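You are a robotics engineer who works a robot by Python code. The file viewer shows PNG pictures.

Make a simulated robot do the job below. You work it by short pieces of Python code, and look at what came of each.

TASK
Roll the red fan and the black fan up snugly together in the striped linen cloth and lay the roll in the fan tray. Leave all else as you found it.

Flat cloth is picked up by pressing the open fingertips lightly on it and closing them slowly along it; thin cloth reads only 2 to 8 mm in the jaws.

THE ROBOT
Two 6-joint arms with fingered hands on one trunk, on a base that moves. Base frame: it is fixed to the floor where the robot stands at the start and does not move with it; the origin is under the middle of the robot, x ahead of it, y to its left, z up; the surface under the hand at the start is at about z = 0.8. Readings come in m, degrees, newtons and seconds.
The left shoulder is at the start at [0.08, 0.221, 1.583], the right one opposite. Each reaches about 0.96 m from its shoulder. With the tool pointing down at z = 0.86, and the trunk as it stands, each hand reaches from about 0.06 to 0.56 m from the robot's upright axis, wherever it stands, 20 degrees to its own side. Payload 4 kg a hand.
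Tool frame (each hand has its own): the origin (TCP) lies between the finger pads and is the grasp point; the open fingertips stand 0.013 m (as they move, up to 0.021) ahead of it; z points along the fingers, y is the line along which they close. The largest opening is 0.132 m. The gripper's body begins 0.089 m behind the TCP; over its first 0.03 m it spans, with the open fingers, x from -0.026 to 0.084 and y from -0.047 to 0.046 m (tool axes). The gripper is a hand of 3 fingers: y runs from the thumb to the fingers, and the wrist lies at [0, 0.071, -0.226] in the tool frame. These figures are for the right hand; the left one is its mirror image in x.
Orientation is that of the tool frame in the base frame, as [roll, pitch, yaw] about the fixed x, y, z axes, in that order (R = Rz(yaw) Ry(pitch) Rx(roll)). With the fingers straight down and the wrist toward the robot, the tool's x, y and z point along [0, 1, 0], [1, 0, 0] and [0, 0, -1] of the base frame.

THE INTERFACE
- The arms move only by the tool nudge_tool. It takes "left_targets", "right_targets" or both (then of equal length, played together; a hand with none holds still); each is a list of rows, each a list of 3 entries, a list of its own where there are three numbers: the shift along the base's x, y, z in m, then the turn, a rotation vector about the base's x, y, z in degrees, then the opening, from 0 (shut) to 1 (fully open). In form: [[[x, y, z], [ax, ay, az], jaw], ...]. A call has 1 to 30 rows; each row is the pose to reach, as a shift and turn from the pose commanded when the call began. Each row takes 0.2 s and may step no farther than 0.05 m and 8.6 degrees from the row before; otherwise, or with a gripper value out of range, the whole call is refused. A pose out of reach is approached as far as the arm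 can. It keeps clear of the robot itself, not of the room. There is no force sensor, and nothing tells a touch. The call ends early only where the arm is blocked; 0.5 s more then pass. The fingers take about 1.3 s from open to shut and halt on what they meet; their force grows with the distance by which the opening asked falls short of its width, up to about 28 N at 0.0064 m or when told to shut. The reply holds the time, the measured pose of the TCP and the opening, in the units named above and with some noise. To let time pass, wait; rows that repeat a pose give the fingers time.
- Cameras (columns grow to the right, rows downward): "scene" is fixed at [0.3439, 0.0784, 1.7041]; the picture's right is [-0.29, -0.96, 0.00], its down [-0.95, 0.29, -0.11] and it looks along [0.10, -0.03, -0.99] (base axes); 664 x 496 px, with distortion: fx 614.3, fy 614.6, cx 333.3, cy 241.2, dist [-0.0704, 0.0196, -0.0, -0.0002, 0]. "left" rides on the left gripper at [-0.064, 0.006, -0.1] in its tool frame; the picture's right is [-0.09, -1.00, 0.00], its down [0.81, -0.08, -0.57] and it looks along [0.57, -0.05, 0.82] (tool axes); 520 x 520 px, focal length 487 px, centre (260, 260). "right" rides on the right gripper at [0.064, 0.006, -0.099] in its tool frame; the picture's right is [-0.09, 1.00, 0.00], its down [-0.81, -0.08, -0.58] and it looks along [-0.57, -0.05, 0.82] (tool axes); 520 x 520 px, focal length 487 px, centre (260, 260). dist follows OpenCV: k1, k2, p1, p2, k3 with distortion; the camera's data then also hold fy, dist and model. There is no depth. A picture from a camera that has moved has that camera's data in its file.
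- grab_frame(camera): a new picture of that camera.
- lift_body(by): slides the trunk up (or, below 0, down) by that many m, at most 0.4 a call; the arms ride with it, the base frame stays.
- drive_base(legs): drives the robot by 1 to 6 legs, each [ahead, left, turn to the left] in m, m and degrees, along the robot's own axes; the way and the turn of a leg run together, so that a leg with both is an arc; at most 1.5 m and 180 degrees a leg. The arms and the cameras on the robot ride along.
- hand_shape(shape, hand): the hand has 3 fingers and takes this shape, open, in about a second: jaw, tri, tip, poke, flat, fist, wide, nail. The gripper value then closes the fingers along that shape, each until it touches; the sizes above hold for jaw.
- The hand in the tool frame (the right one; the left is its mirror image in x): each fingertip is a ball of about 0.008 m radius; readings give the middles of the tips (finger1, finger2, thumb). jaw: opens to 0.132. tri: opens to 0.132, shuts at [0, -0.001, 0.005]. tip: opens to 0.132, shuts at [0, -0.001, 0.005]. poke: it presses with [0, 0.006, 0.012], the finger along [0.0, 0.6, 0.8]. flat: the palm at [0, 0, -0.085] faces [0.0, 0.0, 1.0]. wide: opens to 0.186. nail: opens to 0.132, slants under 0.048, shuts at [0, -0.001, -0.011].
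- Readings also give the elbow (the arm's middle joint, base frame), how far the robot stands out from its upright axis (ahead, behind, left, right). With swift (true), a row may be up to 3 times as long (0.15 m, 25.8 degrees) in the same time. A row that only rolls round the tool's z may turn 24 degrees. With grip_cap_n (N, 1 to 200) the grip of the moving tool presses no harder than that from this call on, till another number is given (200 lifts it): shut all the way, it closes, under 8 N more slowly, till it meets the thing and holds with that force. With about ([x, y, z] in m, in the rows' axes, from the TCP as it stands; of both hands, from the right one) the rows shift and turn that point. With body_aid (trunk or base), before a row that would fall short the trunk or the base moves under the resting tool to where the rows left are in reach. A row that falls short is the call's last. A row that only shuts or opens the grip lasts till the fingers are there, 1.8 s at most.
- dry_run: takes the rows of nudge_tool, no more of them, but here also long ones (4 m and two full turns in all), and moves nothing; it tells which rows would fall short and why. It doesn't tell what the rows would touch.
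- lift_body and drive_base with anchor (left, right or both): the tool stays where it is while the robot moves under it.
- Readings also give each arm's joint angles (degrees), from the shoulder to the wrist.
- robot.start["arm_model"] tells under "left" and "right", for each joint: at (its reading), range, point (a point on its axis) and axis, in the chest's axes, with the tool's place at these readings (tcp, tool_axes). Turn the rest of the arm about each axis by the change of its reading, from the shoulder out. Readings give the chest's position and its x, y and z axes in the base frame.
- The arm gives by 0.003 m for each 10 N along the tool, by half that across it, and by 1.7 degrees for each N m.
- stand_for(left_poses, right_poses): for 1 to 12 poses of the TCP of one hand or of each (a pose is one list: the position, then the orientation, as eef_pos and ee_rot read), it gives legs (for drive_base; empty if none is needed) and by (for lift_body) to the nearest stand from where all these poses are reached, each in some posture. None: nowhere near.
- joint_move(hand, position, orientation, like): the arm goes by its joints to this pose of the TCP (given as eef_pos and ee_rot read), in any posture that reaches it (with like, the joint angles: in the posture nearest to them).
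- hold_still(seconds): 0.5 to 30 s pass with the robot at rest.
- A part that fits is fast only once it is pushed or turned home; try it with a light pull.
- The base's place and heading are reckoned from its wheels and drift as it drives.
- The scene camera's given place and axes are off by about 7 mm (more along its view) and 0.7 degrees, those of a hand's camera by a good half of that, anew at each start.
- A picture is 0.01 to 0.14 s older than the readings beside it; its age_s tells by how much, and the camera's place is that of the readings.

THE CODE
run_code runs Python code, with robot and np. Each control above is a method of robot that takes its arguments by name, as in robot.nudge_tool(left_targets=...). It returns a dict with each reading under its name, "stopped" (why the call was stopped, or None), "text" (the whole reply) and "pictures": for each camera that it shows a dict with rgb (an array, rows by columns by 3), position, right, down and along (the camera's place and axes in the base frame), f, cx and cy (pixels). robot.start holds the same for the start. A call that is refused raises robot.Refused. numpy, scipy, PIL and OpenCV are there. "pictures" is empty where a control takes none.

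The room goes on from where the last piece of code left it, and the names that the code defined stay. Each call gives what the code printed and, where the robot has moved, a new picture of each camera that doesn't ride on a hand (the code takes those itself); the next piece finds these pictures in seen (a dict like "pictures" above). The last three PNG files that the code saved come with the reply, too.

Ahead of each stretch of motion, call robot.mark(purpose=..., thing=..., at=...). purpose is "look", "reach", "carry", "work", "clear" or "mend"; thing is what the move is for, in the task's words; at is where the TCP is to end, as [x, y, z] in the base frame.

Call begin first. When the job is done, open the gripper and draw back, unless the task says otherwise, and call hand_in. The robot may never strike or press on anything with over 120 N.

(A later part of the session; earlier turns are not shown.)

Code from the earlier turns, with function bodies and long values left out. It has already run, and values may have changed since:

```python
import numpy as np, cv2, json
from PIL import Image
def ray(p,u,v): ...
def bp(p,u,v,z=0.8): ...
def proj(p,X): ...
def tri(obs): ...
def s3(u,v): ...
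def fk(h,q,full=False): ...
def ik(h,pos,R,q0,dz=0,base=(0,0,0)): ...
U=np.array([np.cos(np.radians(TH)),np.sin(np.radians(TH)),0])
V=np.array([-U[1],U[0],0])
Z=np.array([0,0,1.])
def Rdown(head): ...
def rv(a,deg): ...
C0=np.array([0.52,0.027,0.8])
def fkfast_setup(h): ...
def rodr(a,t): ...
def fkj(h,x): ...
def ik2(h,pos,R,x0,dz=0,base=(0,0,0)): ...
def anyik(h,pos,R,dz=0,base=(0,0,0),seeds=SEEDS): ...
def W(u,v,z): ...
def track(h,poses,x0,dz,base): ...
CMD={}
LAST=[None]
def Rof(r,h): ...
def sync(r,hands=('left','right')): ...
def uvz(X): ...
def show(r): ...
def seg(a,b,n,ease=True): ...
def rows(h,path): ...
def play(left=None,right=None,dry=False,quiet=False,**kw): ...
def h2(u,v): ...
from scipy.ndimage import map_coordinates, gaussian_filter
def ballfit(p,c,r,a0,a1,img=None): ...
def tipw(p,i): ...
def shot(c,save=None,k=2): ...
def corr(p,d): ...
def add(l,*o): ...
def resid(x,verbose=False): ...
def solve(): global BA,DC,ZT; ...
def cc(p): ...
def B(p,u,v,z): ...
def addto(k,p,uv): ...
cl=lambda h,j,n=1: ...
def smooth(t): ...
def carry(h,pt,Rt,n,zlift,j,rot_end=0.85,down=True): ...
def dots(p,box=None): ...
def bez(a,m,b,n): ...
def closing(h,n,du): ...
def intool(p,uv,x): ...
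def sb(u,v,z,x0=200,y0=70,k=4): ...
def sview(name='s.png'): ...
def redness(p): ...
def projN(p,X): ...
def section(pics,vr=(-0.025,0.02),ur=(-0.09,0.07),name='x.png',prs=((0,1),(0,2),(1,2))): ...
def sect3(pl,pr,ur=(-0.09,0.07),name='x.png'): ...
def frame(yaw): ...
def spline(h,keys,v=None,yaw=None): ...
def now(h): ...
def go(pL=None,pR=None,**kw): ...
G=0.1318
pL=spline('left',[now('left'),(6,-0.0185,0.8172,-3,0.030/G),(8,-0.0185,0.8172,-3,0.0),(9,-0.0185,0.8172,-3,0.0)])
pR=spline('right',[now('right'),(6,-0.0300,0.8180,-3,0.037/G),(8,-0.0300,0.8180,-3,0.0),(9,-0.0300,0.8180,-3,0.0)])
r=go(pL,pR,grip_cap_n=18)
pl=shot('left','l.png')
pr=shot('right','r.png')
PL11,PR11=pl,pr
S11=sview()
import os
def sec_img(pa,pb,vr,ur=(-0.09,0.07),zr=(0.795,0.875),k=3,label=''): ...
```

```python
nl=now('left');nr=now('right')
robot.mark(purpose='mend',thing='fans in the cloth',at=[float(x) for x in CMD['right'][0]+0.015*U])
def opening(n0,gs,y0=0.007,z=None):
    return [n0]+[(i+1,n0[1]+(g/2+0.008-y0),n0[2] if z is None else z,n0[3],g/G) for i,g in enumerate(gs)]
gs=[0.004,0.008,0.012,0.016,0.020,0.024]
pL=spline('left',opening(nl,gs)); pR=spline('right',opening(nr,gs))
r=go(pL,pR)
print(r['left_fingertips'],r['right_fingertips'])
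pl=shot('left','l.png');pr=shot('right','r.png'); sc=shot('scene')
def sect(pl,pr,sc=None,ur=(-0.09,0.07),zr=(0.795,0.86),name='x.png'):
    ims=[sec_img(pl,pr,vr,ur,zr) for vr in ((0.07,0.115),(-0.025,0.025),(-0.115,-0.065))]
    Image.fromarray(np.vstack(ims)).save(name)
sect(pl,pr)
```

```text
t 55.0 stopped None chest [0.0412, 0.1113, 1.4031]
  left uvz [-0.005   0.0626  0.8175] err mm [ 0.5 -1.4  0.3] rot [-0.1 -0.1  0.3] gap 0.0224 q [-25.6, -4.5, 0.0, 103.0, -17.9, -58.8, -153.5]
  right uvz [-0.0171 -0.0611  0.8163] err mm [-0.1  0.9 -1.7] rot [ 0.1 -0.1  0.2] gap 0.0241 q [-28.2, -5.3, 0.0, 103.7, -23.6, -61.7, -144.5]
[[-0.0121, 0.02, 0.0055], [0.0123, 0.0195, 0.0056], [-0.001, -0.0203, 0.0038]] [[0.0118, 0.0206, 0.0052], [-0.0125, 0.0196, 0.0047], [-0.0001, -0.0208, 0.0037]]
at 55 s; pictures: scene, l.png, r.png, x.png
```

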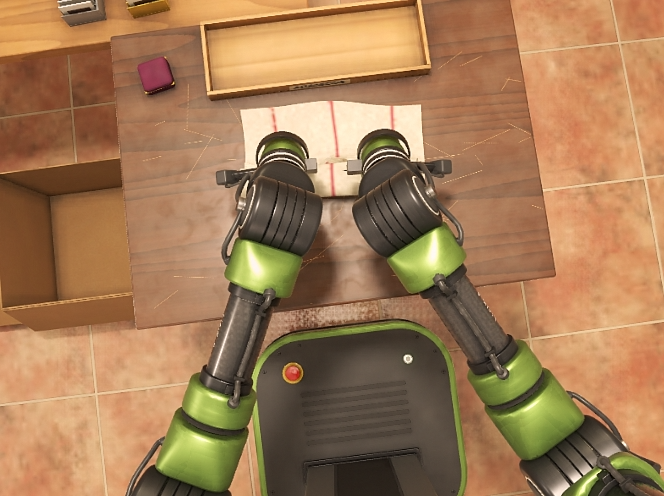

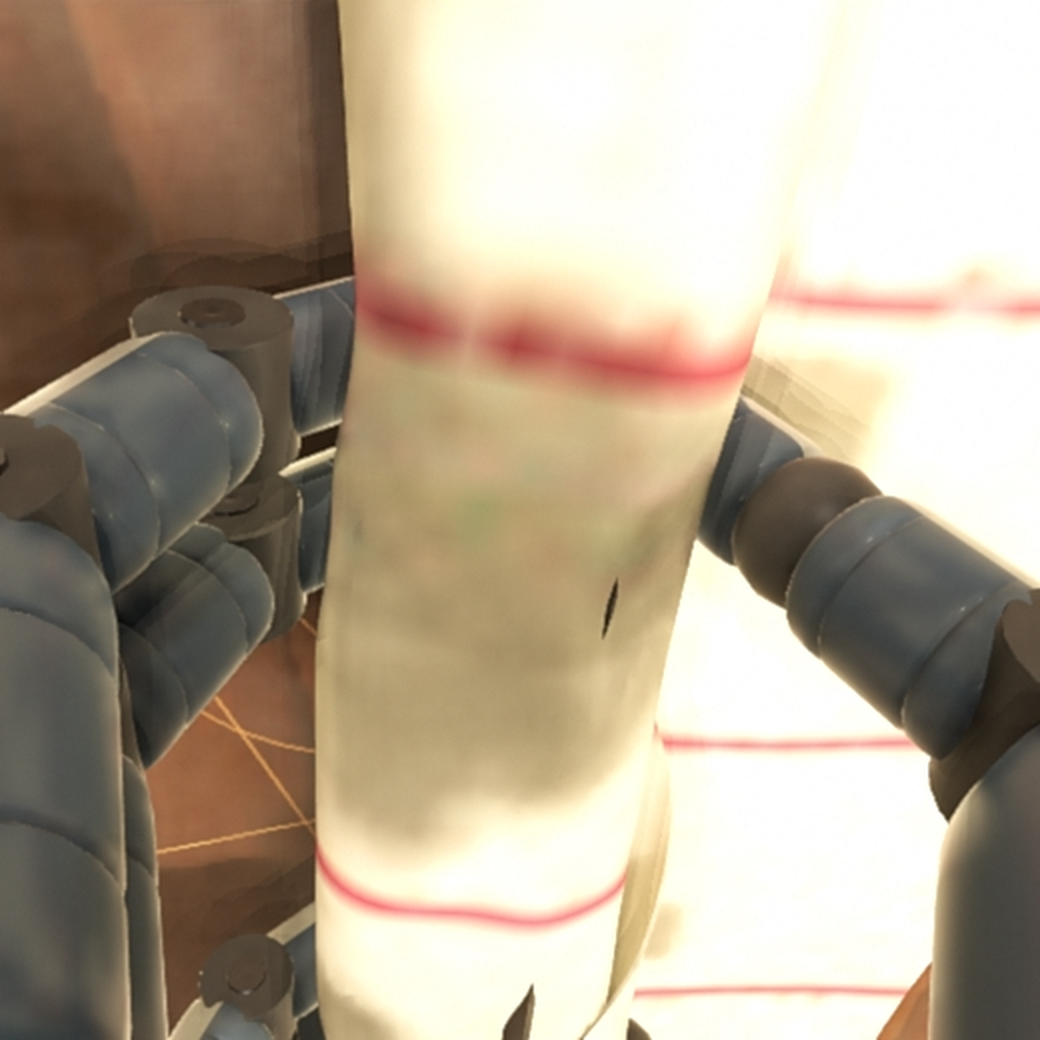

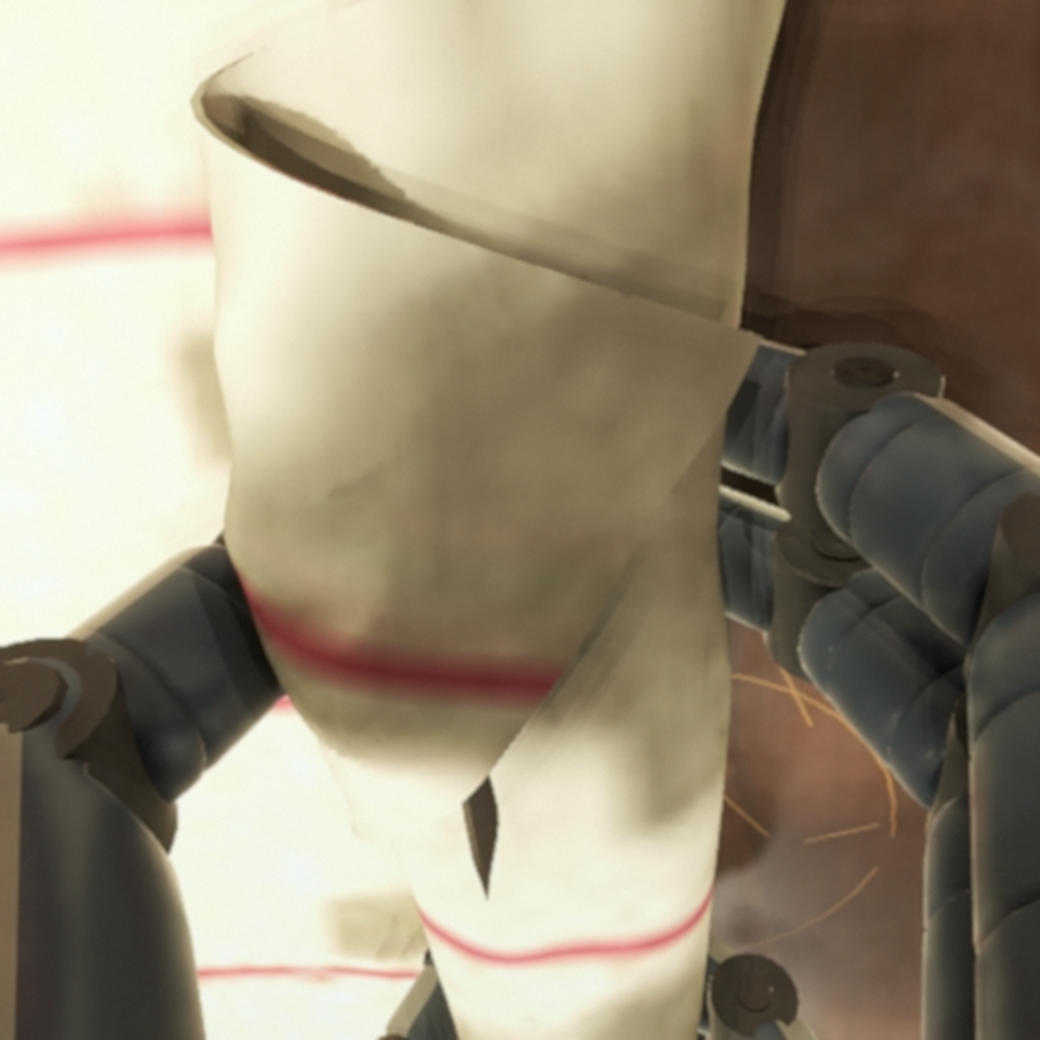

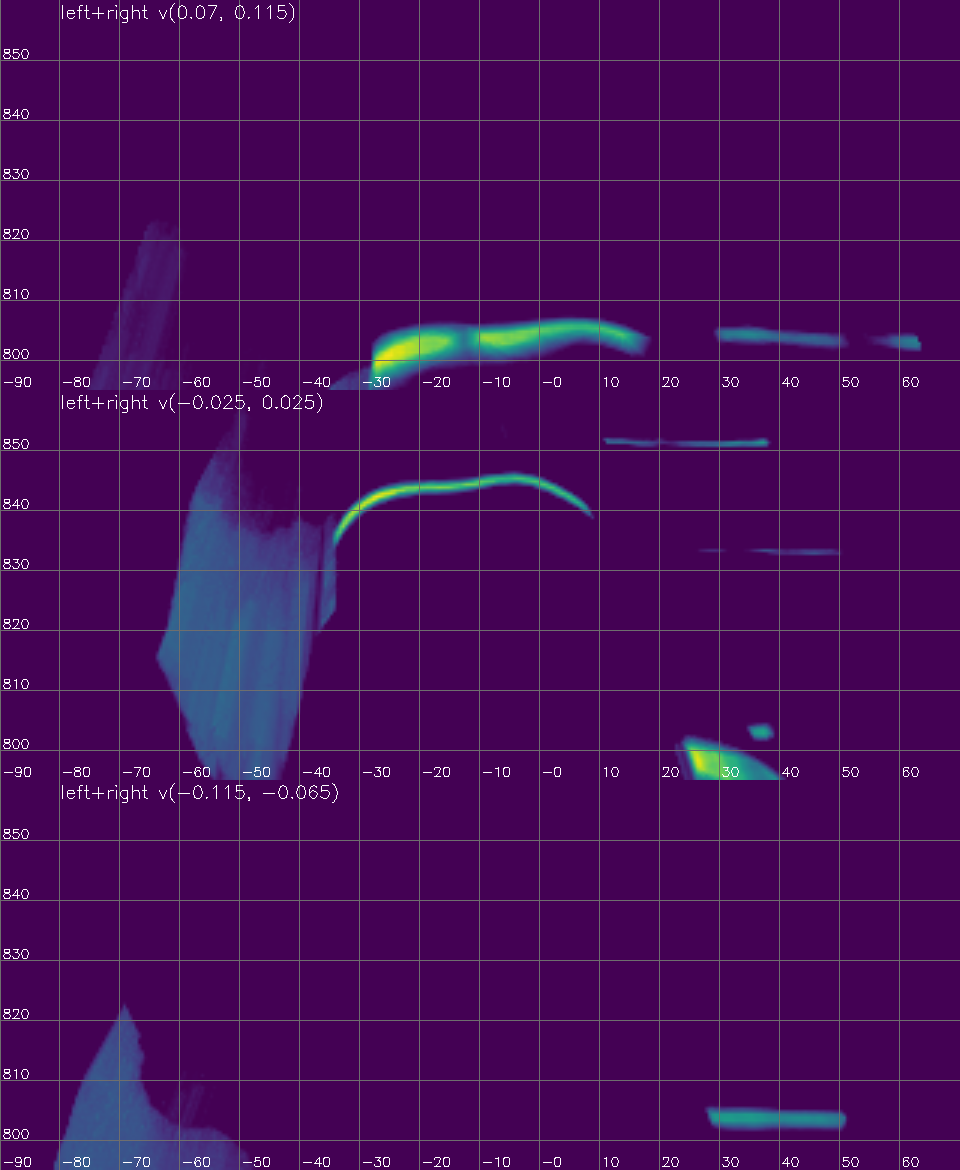

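```python
PL12,PR12=pl,pr
nl=now('left');nr=now('right')
gs=[0.028,0.032,0.036,0.040,0.044,0.048]
pL=spline('left',opening(nl,gs,0.020)); pR=spline('right',opening(nr,gs,0.020))
r=go(pL,pR)
print(r['left_fingertips'],r['right_fingertips'])
pl=shot('left','l.png');pr=shot('right','r.png'); sc=shot('scene')
sect(pl,pr)
```

```text
t 56.8 stopped None chest [0.0412, 0.1113, 1.4031]
  left uvz [0.0074 0.0628 0.8185] err mm [ 0.9 -1.2  1.3] rot [-0.1 -0.1  0.3] gap 0.046 q [-24.8, -2.7, 0.0, 101.2, -17.3, -58.5, -154.4]
  right uvz [-0.0054 -0.0621  0.8172] err mm [-0.4 -0.1 -0.8] rot [ 0.2 -0.1  0.2] gap 0.0467 q [-27.2, -3.7, 0.0, 102.1, -22.9, -61.3, -145.5]
[[-0.0122, 0.0323, 0.0055], [0.0119, 0.0322, 0.0068], [-0.0004, -0.0331, 0.0055]] [[0.0121, 0.0322, 0.0065], [-0.0113, 0.0327, 0.0039], [-0.0004, -0.0331, 0.0047]]
at 57 s; pictures: scene, l.png, r.png, x.png
```

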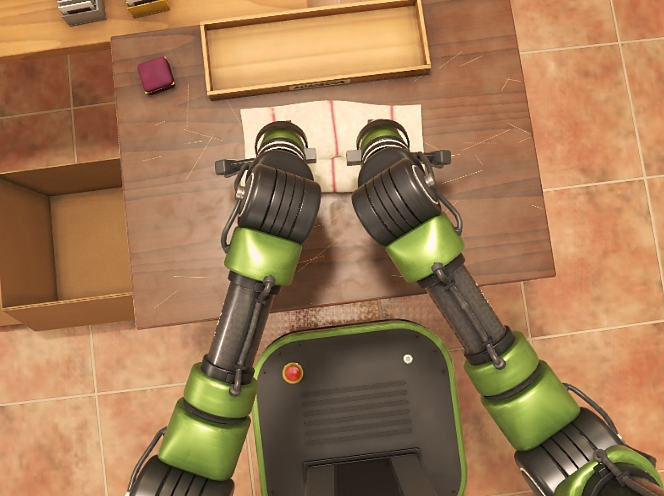

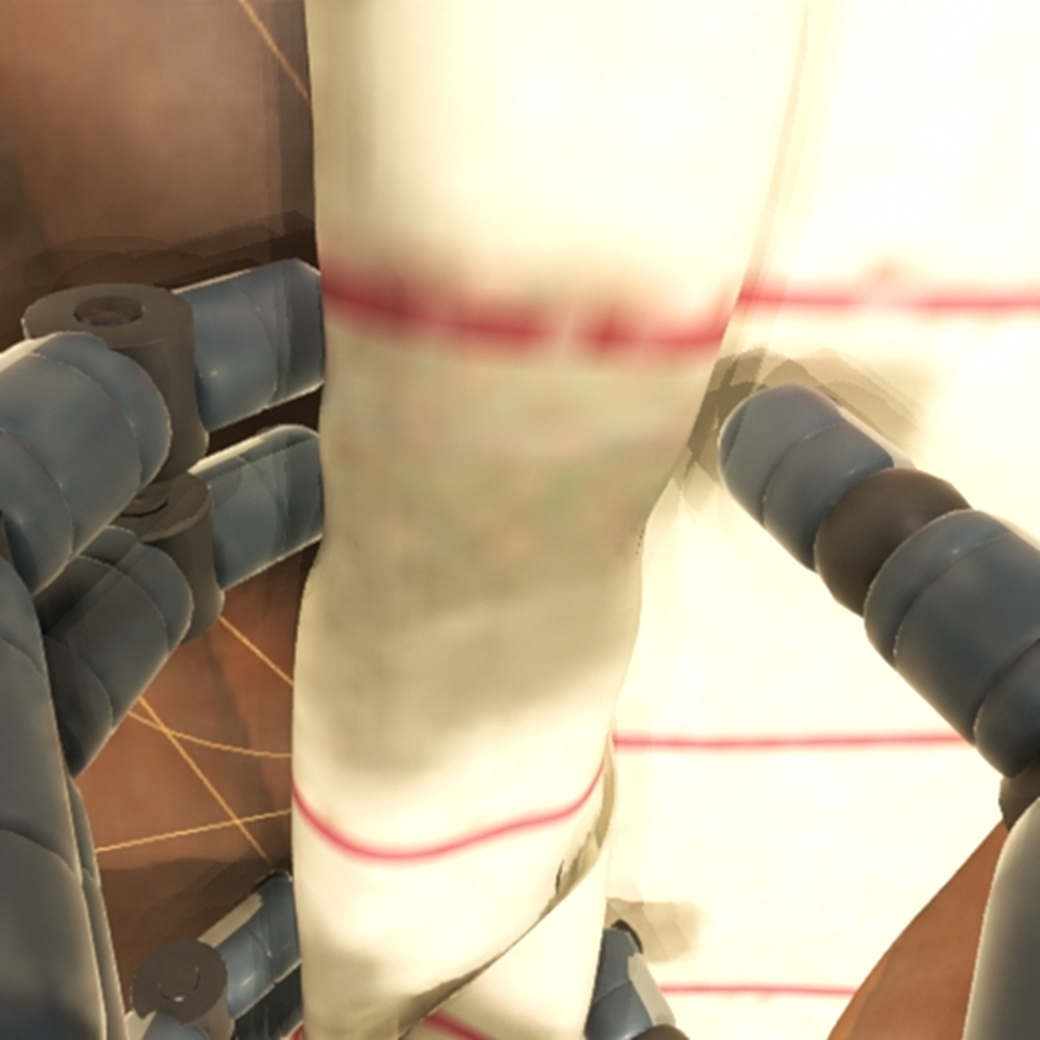

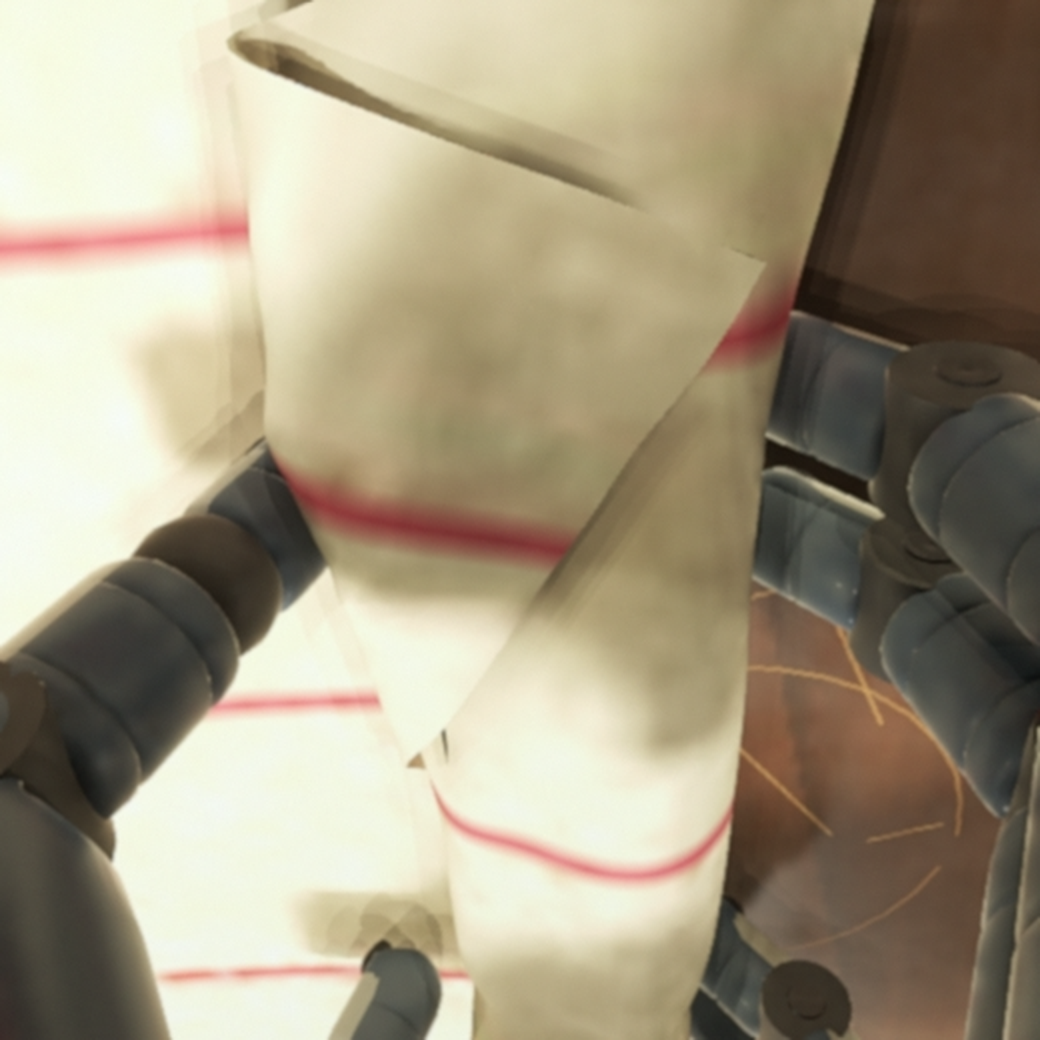

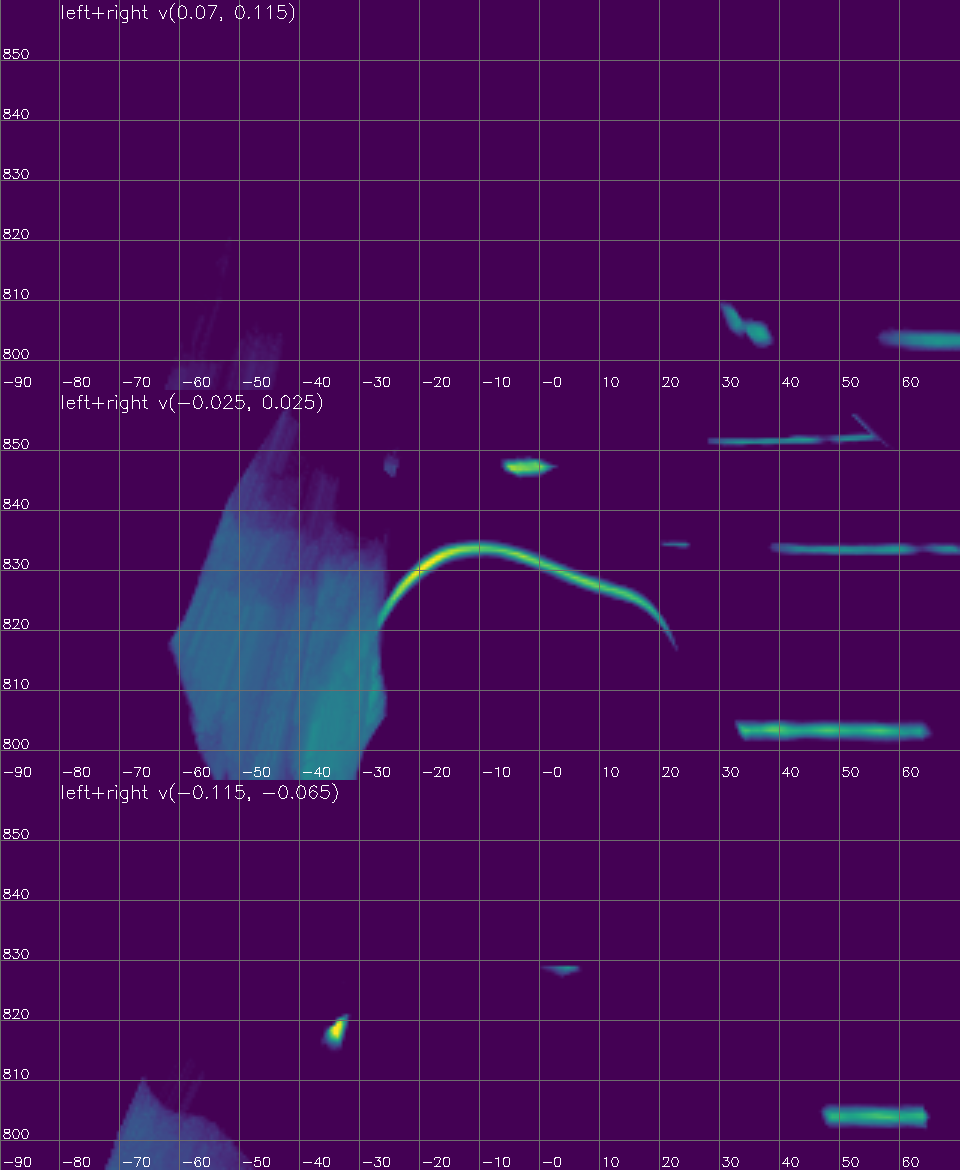

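```python
PL13,PR13=pl,pr
print('far sil L',[uvz(B(PL13,*d,0.818)) for d in [(735,300),(690,450),(640,540),(612,735)]])
print('near sil L',[uvz(B(PL13,*d,0.82)) for d in [(320,280),(323,480),(295,680),(294,790)]])
print('far sil R',[uvz(B(PR13,*d,0.824)) for d in [(230,42),(265,400),(330,560),(380,695),(435,790)]])
print('near sil R',[uvz(B(PR13,*d,0.82)) for d in [(835,140),(790,320),(762,470),(735,800)]])
def FT2key(F,T):
    du,dz=T[0]-F[0],T[1]-F[1]; d=np.hypot(du,dz); t=-(np.arctan2(dz,du)-np.arcsin(0.0012/d)); g=max(d-0.017,0)
    return (F[0]+(g/2+0.008)*np.cos(t)+0.0052*np.sin(t),F[1]-(g/2+0.008)*np.sin(t)+0.0052*np.cos(t),np.degrees(t),g/G)
def Fkey(F,t,g):
    t=np.radians(t); return (F[0]+(g/2+0.008)*np.cos(t)+0.0052*np.sin(t),F[1]-(g/2+0.008)*np.sin(t)+0.0052*np.cos(t),np.degrees(t),g/G)
def tips(r=None):
    r=r or LAST[0]
    for h in ('left','right'):
        print(h,'tips',[np.round(1000*uvz(np.array(r[h+'_eef_pos'])+Rof(r,h)@np.array(t)),1).tolist() for t in r[h+'_fingertips']])
tips()
pL=spline('left',[now('left'),(3,*FT2key((-0.015,0.8112),(0.039,0.818))),(6,*FT2key((-0.008,0.819),(0.039,0.820)))])
pR=spline('right',[now('right'),(3,*FT2key((-0.027,0.8118),(0.029,0.819))),(6,*FT2key((-0.020,0.820),(0.030,0.821)))])
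robot.mark(purpose='work',thing='fans in the cloth',at=[float(x) for x in pR[-1][0]])
r=go(pL,pR,grip_cap_n=8); tips()
pl=shot('left','l.png');pr=shot('right','r.png'); sc=shot('scene')
Image.fromarray(np.vstack([sec_img(pl,pr,(-0.025,0.025)),sec_img(pl,sc,(-0.025,0.025))])).save('x.png')
```

```text
far sil L [array([0.03  , 0.0822, 0.818 ]), array([0.0278, 0.062 , 0.818 ]), array([0.0231, 0.0476, 0.818 ]), array([0.0233, 0.0087, 0.818 ])]
near sil L [array([-0.0165,  0.0843,  0.82  ]), array([-0.0181,  0.0583,  0.82  ]), array([-0.0247,  0.0234,  0.82  ]), array([-0.0271, -0.0013,  0.82  ])]
far sil R [array([ 0.019 , -0.1194,  0.824 ]), array([ 0.0268, -0.0817,  0.824 ]), array([ 0.025 , -0.0576,  0.824 ]), array([ 0.0239, -0.0324,  0.824 ]), array([ 0.0198, -0.0108,  0.824 ])]
near sil R [array([-0.0384, -0.1023,  0.82  ]), array([-0.0343, -0.0831,  0.82  ]), array([-0.0313, -0.0633,  0.82  ]), array([-0.0274,  0.0001,  0.82  ])]
left tips [[-24.0, 76.5, 811.2], [-24.9, 52.4, 810.0], [40.7, 61.6, 814.8]]
right tips [[-37.7, -72.6, 808.9], [-37.2, -49.2, 811.6], [27.9, -63.4, 814.3]]
t 58.7 stopped None chest [0.0415, 0.1113, 1.4031]
  left uvz [0.0162 0.0632 0.8242] err mm [ 1.1 -0.8  0.1] rot [0.  0.2 0.2] gap 0.0319 q [-23.6, 0.3, 0.0, 99.7, -14.6, -62.9, -157.1]
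  right uvz [ 0.0052 -0.0612  0.8232] err mm [ 0.7  0.8 -1.9] rot [-0.2  0.1 -0. ] gap 0.0397 q [-25.8, -0.4, 0.0, 100.4, -20.0, -65.3, -148.5]
left tips [[-7.6, 76.5, 819.0], [-9.9, 51.9, 819.7], [39.2, 61.6, 820.7]]
right tips [[-23.3, -72.0, 818.3], [-21.4, -47.5, 818.4], [32.7, -63.0, 820.2]]
at 60 s; pictures: scene, l.png, r.png, x.png
```

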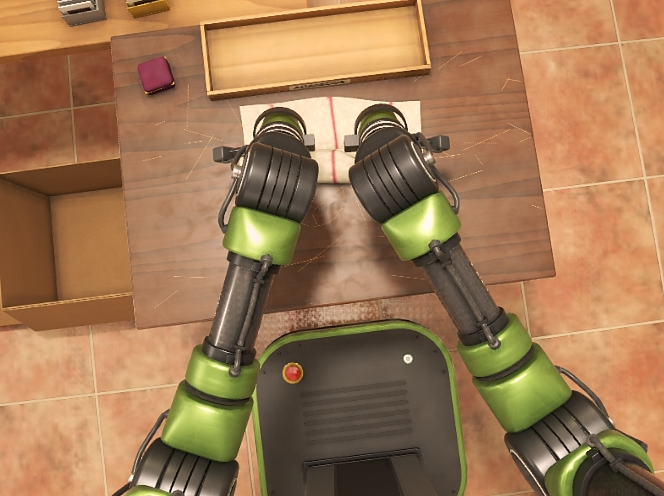

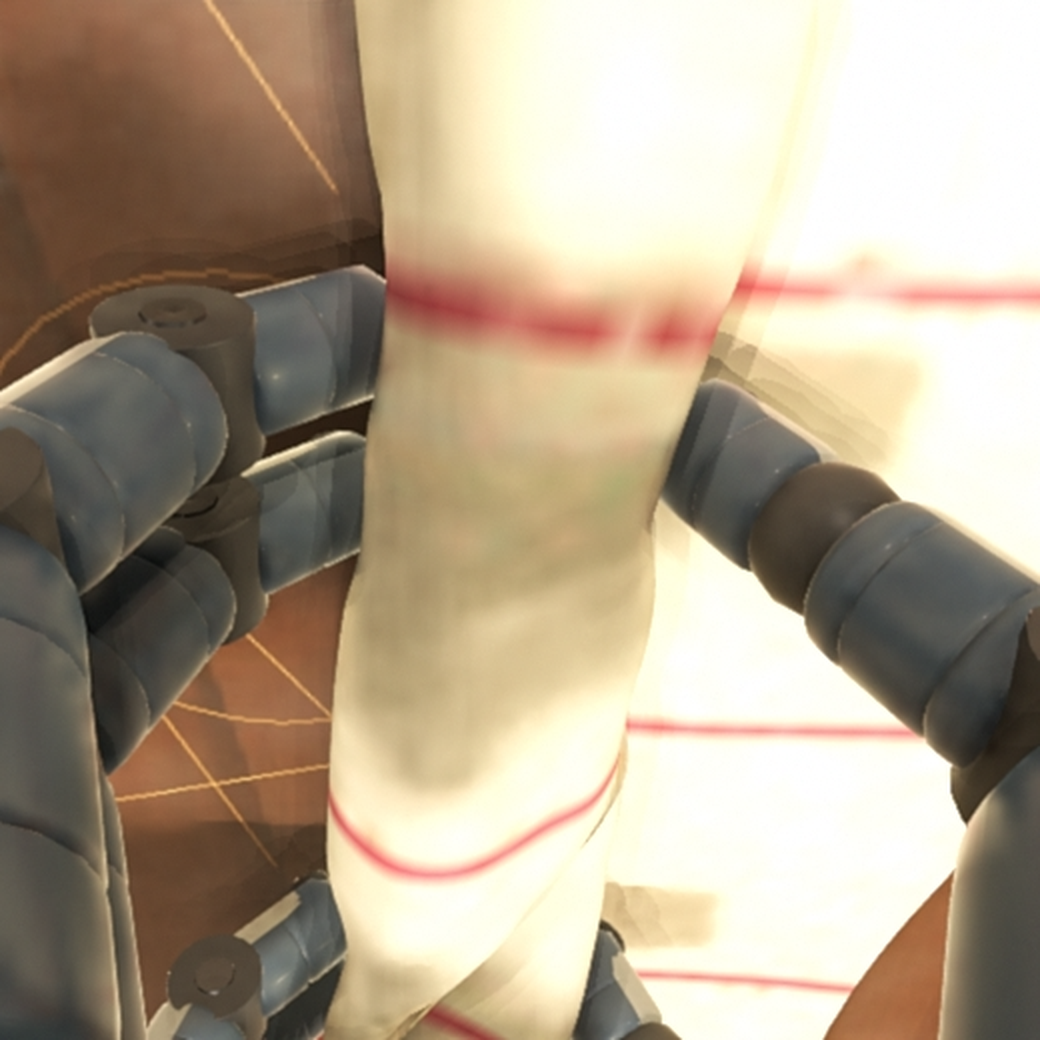

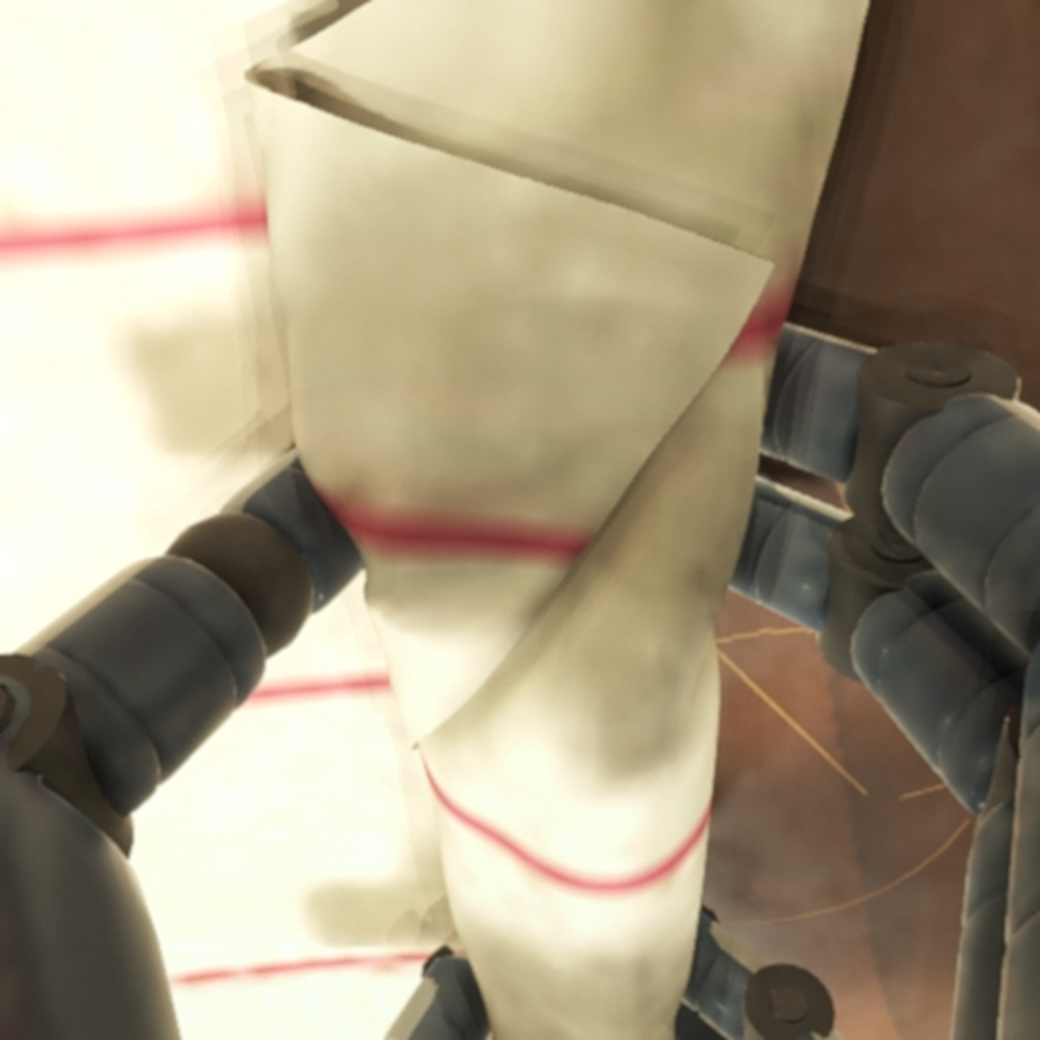

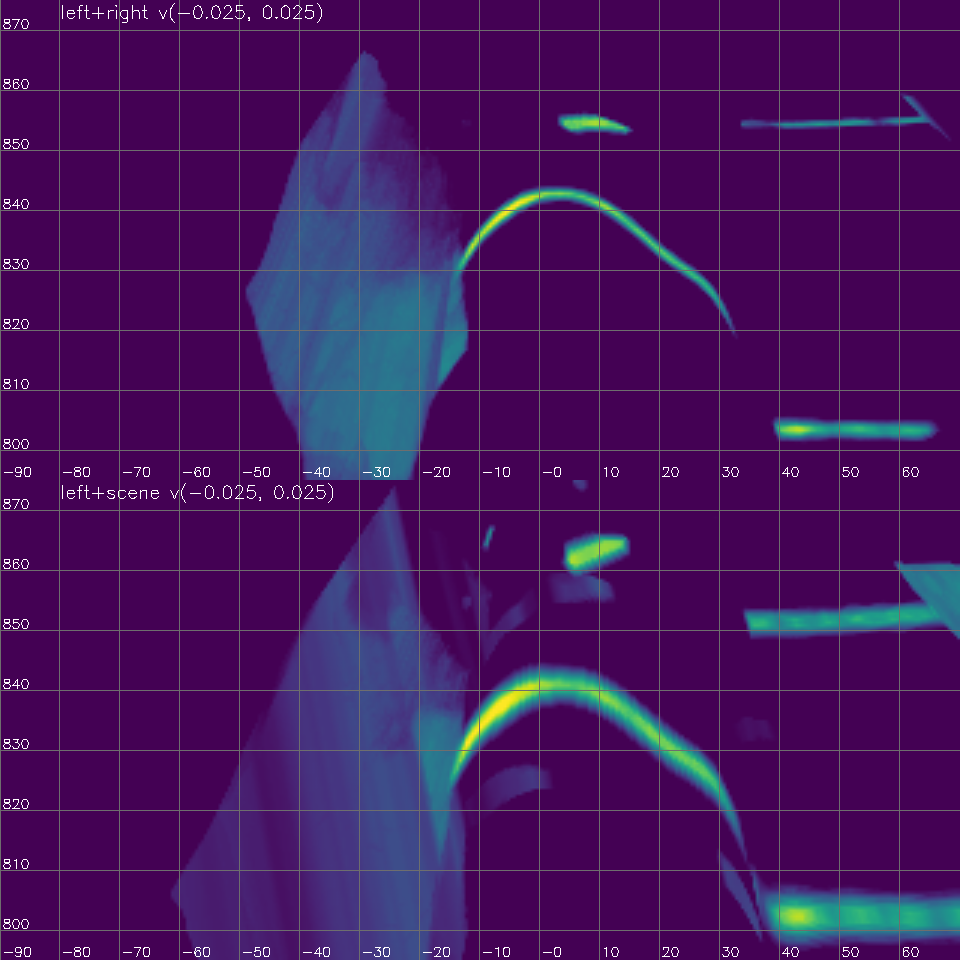

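```python
PL14,PR14=pl,pr
def ftpath(h,pts,off,v=None,yaw=None):
    return spline(h,[now(h)]+[(n,*FT2key((F[0]*1e-3+off,F[1]*1e-3),(T[0]*1e-3+off,T[1]*1e-3))) for n,F,T in pts],v,yaw)
pts_=[(3,(-9,829),(36,820)),(6,(1,837),(39,819))]
pL=ftpath('left',pts_,0.005); pR=ftpath('right',pts_,-0.005)
robot.mark(purpose='work',thing='fans in the cloth',at=[float(x) for x in pR[-1][0]])
r=go(pL,pR); tips()
pl=shot('left','l.png');pr=shot('right','r.png'); sc=shot('scene')
Image.fromarray(np.vstack([sec_img(pl,pr,(-0.025,0.025),(-0.06,0.10)),sec_img(pl,sc,(-0.025,0.025),(-0.06,0.10))])).save('x.png')
```

```text
t 62.1 stopped None chest [0.0436, 0.1106, 1.4034]
  left uvz [0.0255 0.0637 0.8333] err mm [-1.1 -0.3  1. ] rot [0.1 0.2 0.1] gap 0.0317 q [-18.7, 18.2, 0.0, 79.5, -3.6, -85.1, -164.3]
  right uvz [ 0.0165 -0.0621  0.833 ] err mm [-0.2 -0.1  0.7] rot [0.2 0.  0.3] gap 0.0392 q [-18.9, 16.6, 0.0, 81.7, -4.7, -86.0, -158.4]
left tips [[3.1, 77.4, 839.4], [1.6, 52.9, 840.2], [44.1, 62.7, 819.8]]
right tips [[-11.3, -73.0, 841.1], [-9.5, -48.6, 841.1], [39.6, -63.4, 817.9]]
at 64 s; pictures: scene, l.png, r.png, x.png
```

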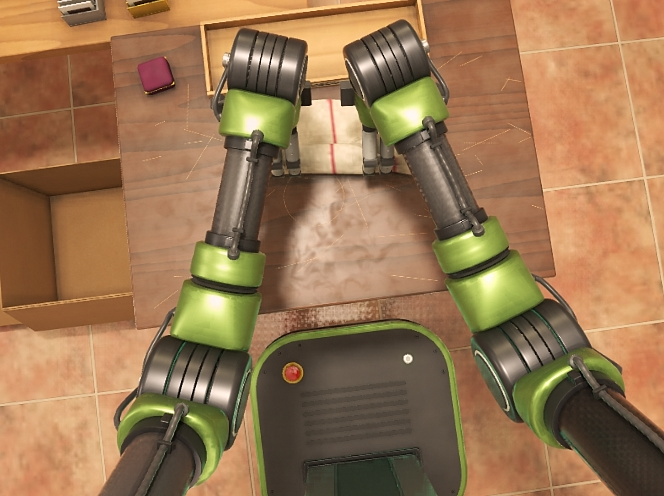

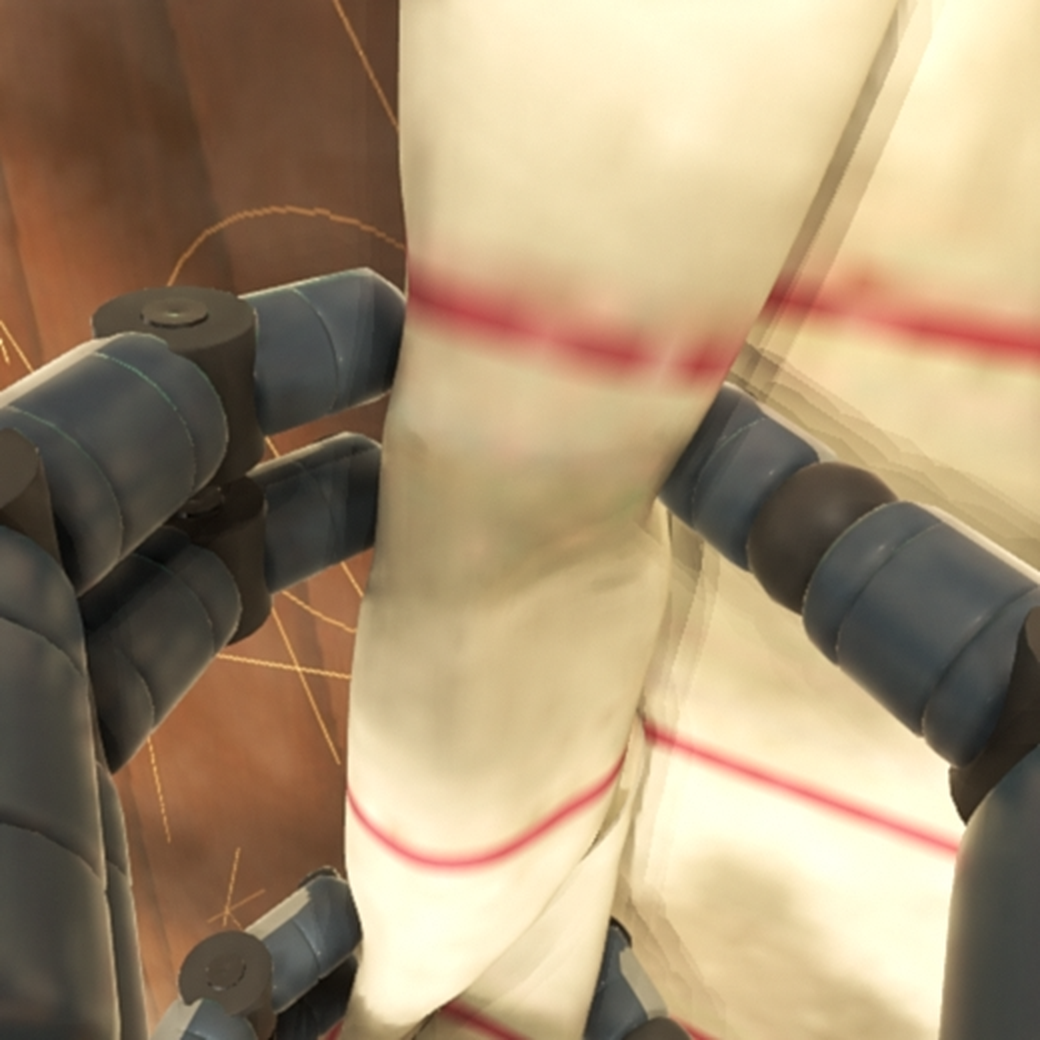

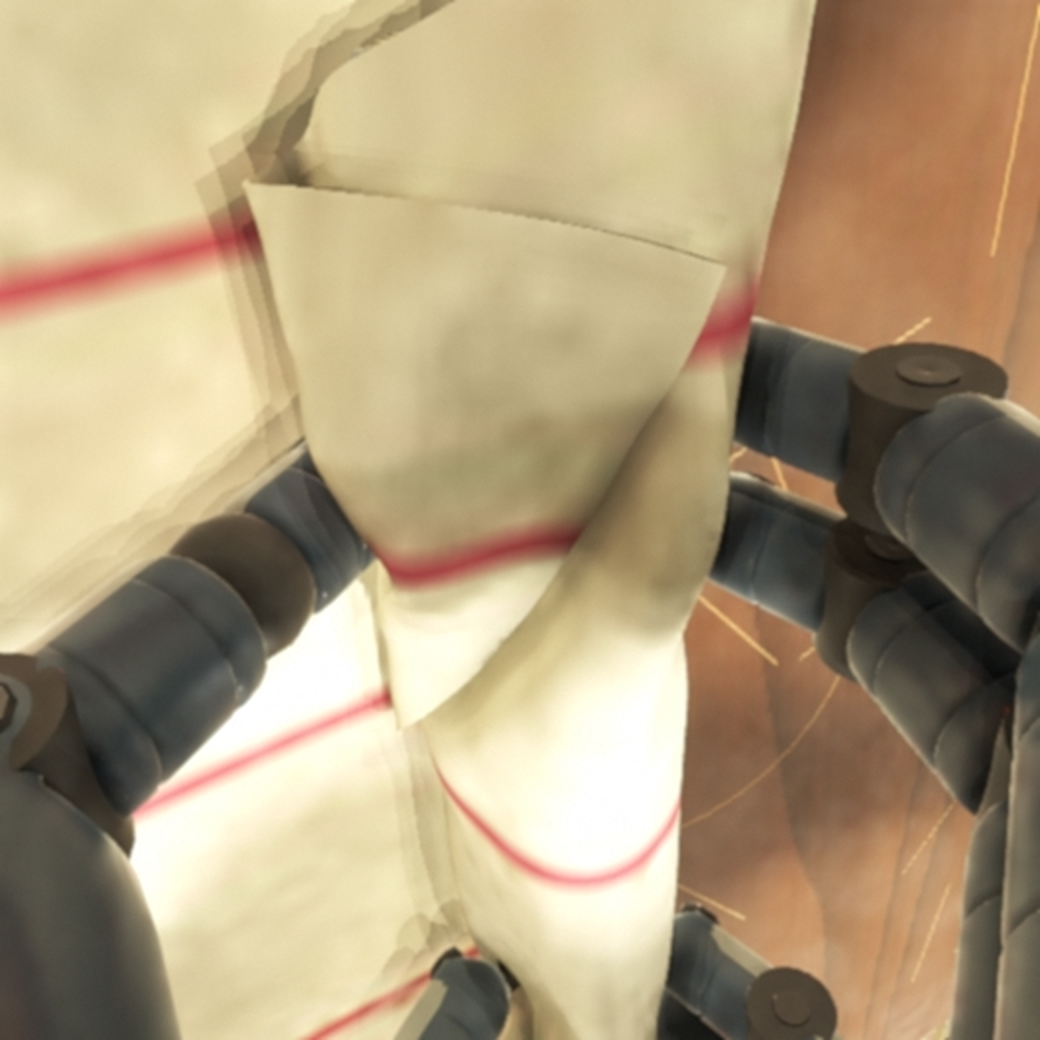

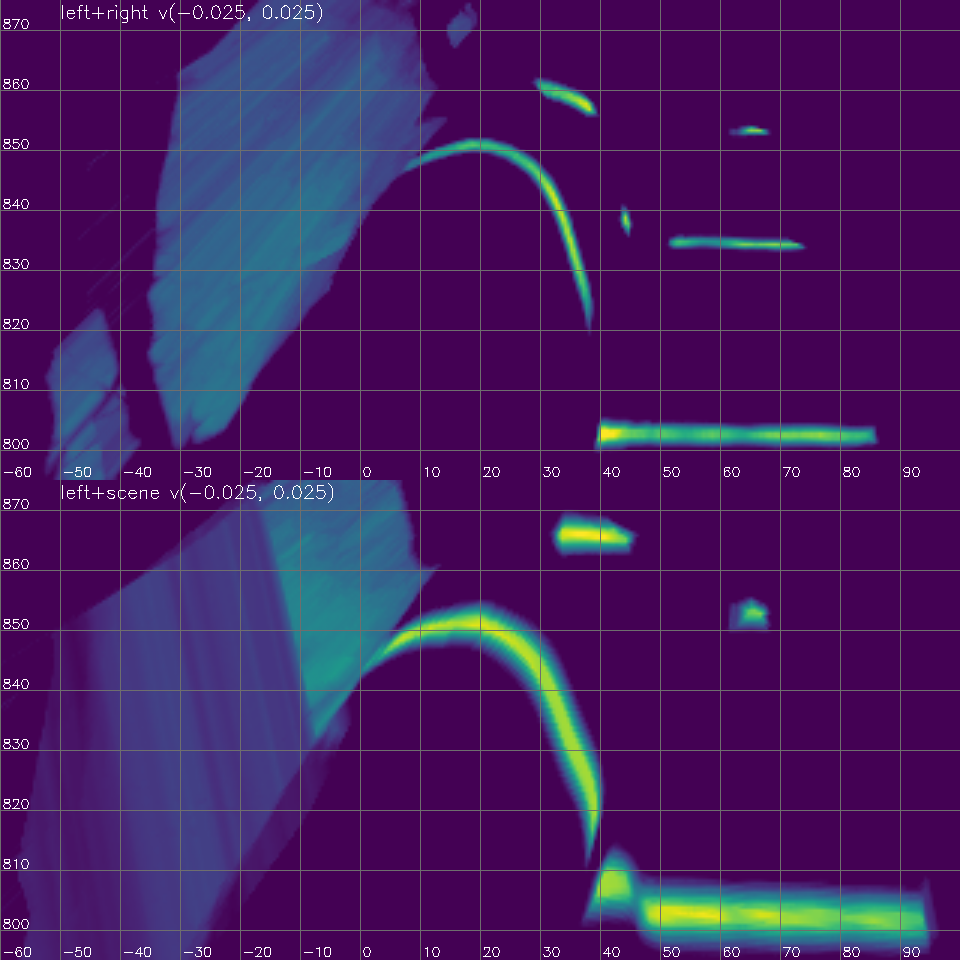

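```python
PL15,PR15=pl,pr
nl=now('left');nr=now('right'); print(nl,nr)
pL=spline('left',[nl,(4,0.016,0.8385,43,nl[4]),(7,0.004,0.8420,58,nl[4])])
pR=spline('right',[nr,(4,0.0075,0.8385,43,nr[4]),(7,-0.003,0.8420,58,nr[4])])
robot.mark(purpose='work',thing='fans in the cloth',at=[float(x) for x in pR[-1][0]])
r=go(pL,pR); tips()
pl=shot('left','l.png');pr=shot('right','r.png'); sc=sview('/tmp/s.png')
a=np.vstack([sec_img(pl,pr,(-0.025,0.025),(-0.06,0.10)),sec_img(pl,sc,(-0.025,0.025),(-0.06,0.10))])
b=np.array(Image.open('/tmp/s.png').resize((1169,960))); os.remove('/tmp/s.png')
Image.fromarray(np.hstack([a,b])).save('x.png')
```

```text
(0, np.float64(0.0266490927140225), np.float64(0.8323222682798098), np.float64(26.981567380084932), np.float64(0.1900424285527863)) (0, np.float64(0.016649092714022474), np.float64(0.8323222682798097), np.float64(26.981567380084925), np.float64(0.19004242855278633))
t 65.7 stopped None chest [0.0446, 0.1125, 1.4038]
  left uvz [0.004  0.0636 0.842 ] err mm [-0.  -0.4  0. ] rot [-0.2  0.1  0.3] gap 0.0259 q [-16.3, 37.5, 0.0, 41.0, 4.3, -95.8, -166.9]
  right uvz [-0.0022 -0.0621  0.8408] err mm [ 0.8 -0.1 -1.2] rot [ 0.2 -0.1 -0.1] gap 0.0294 q [-15.2, 34.5, 0.0, 46.2, 5.7, -97.5, -161.7]
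left tips [[-11.1, 76.7, 856.9], [-11.4, 51.5, 856.3], [12.0, 63.3, 822.4]]
right tips [[-18.8, -73.8, 856.7], [-16.7, -48.7, 855.4], [6.4, -62.9, 820.0]]
at 66 s; pictures: scene, l.png, r.png
```

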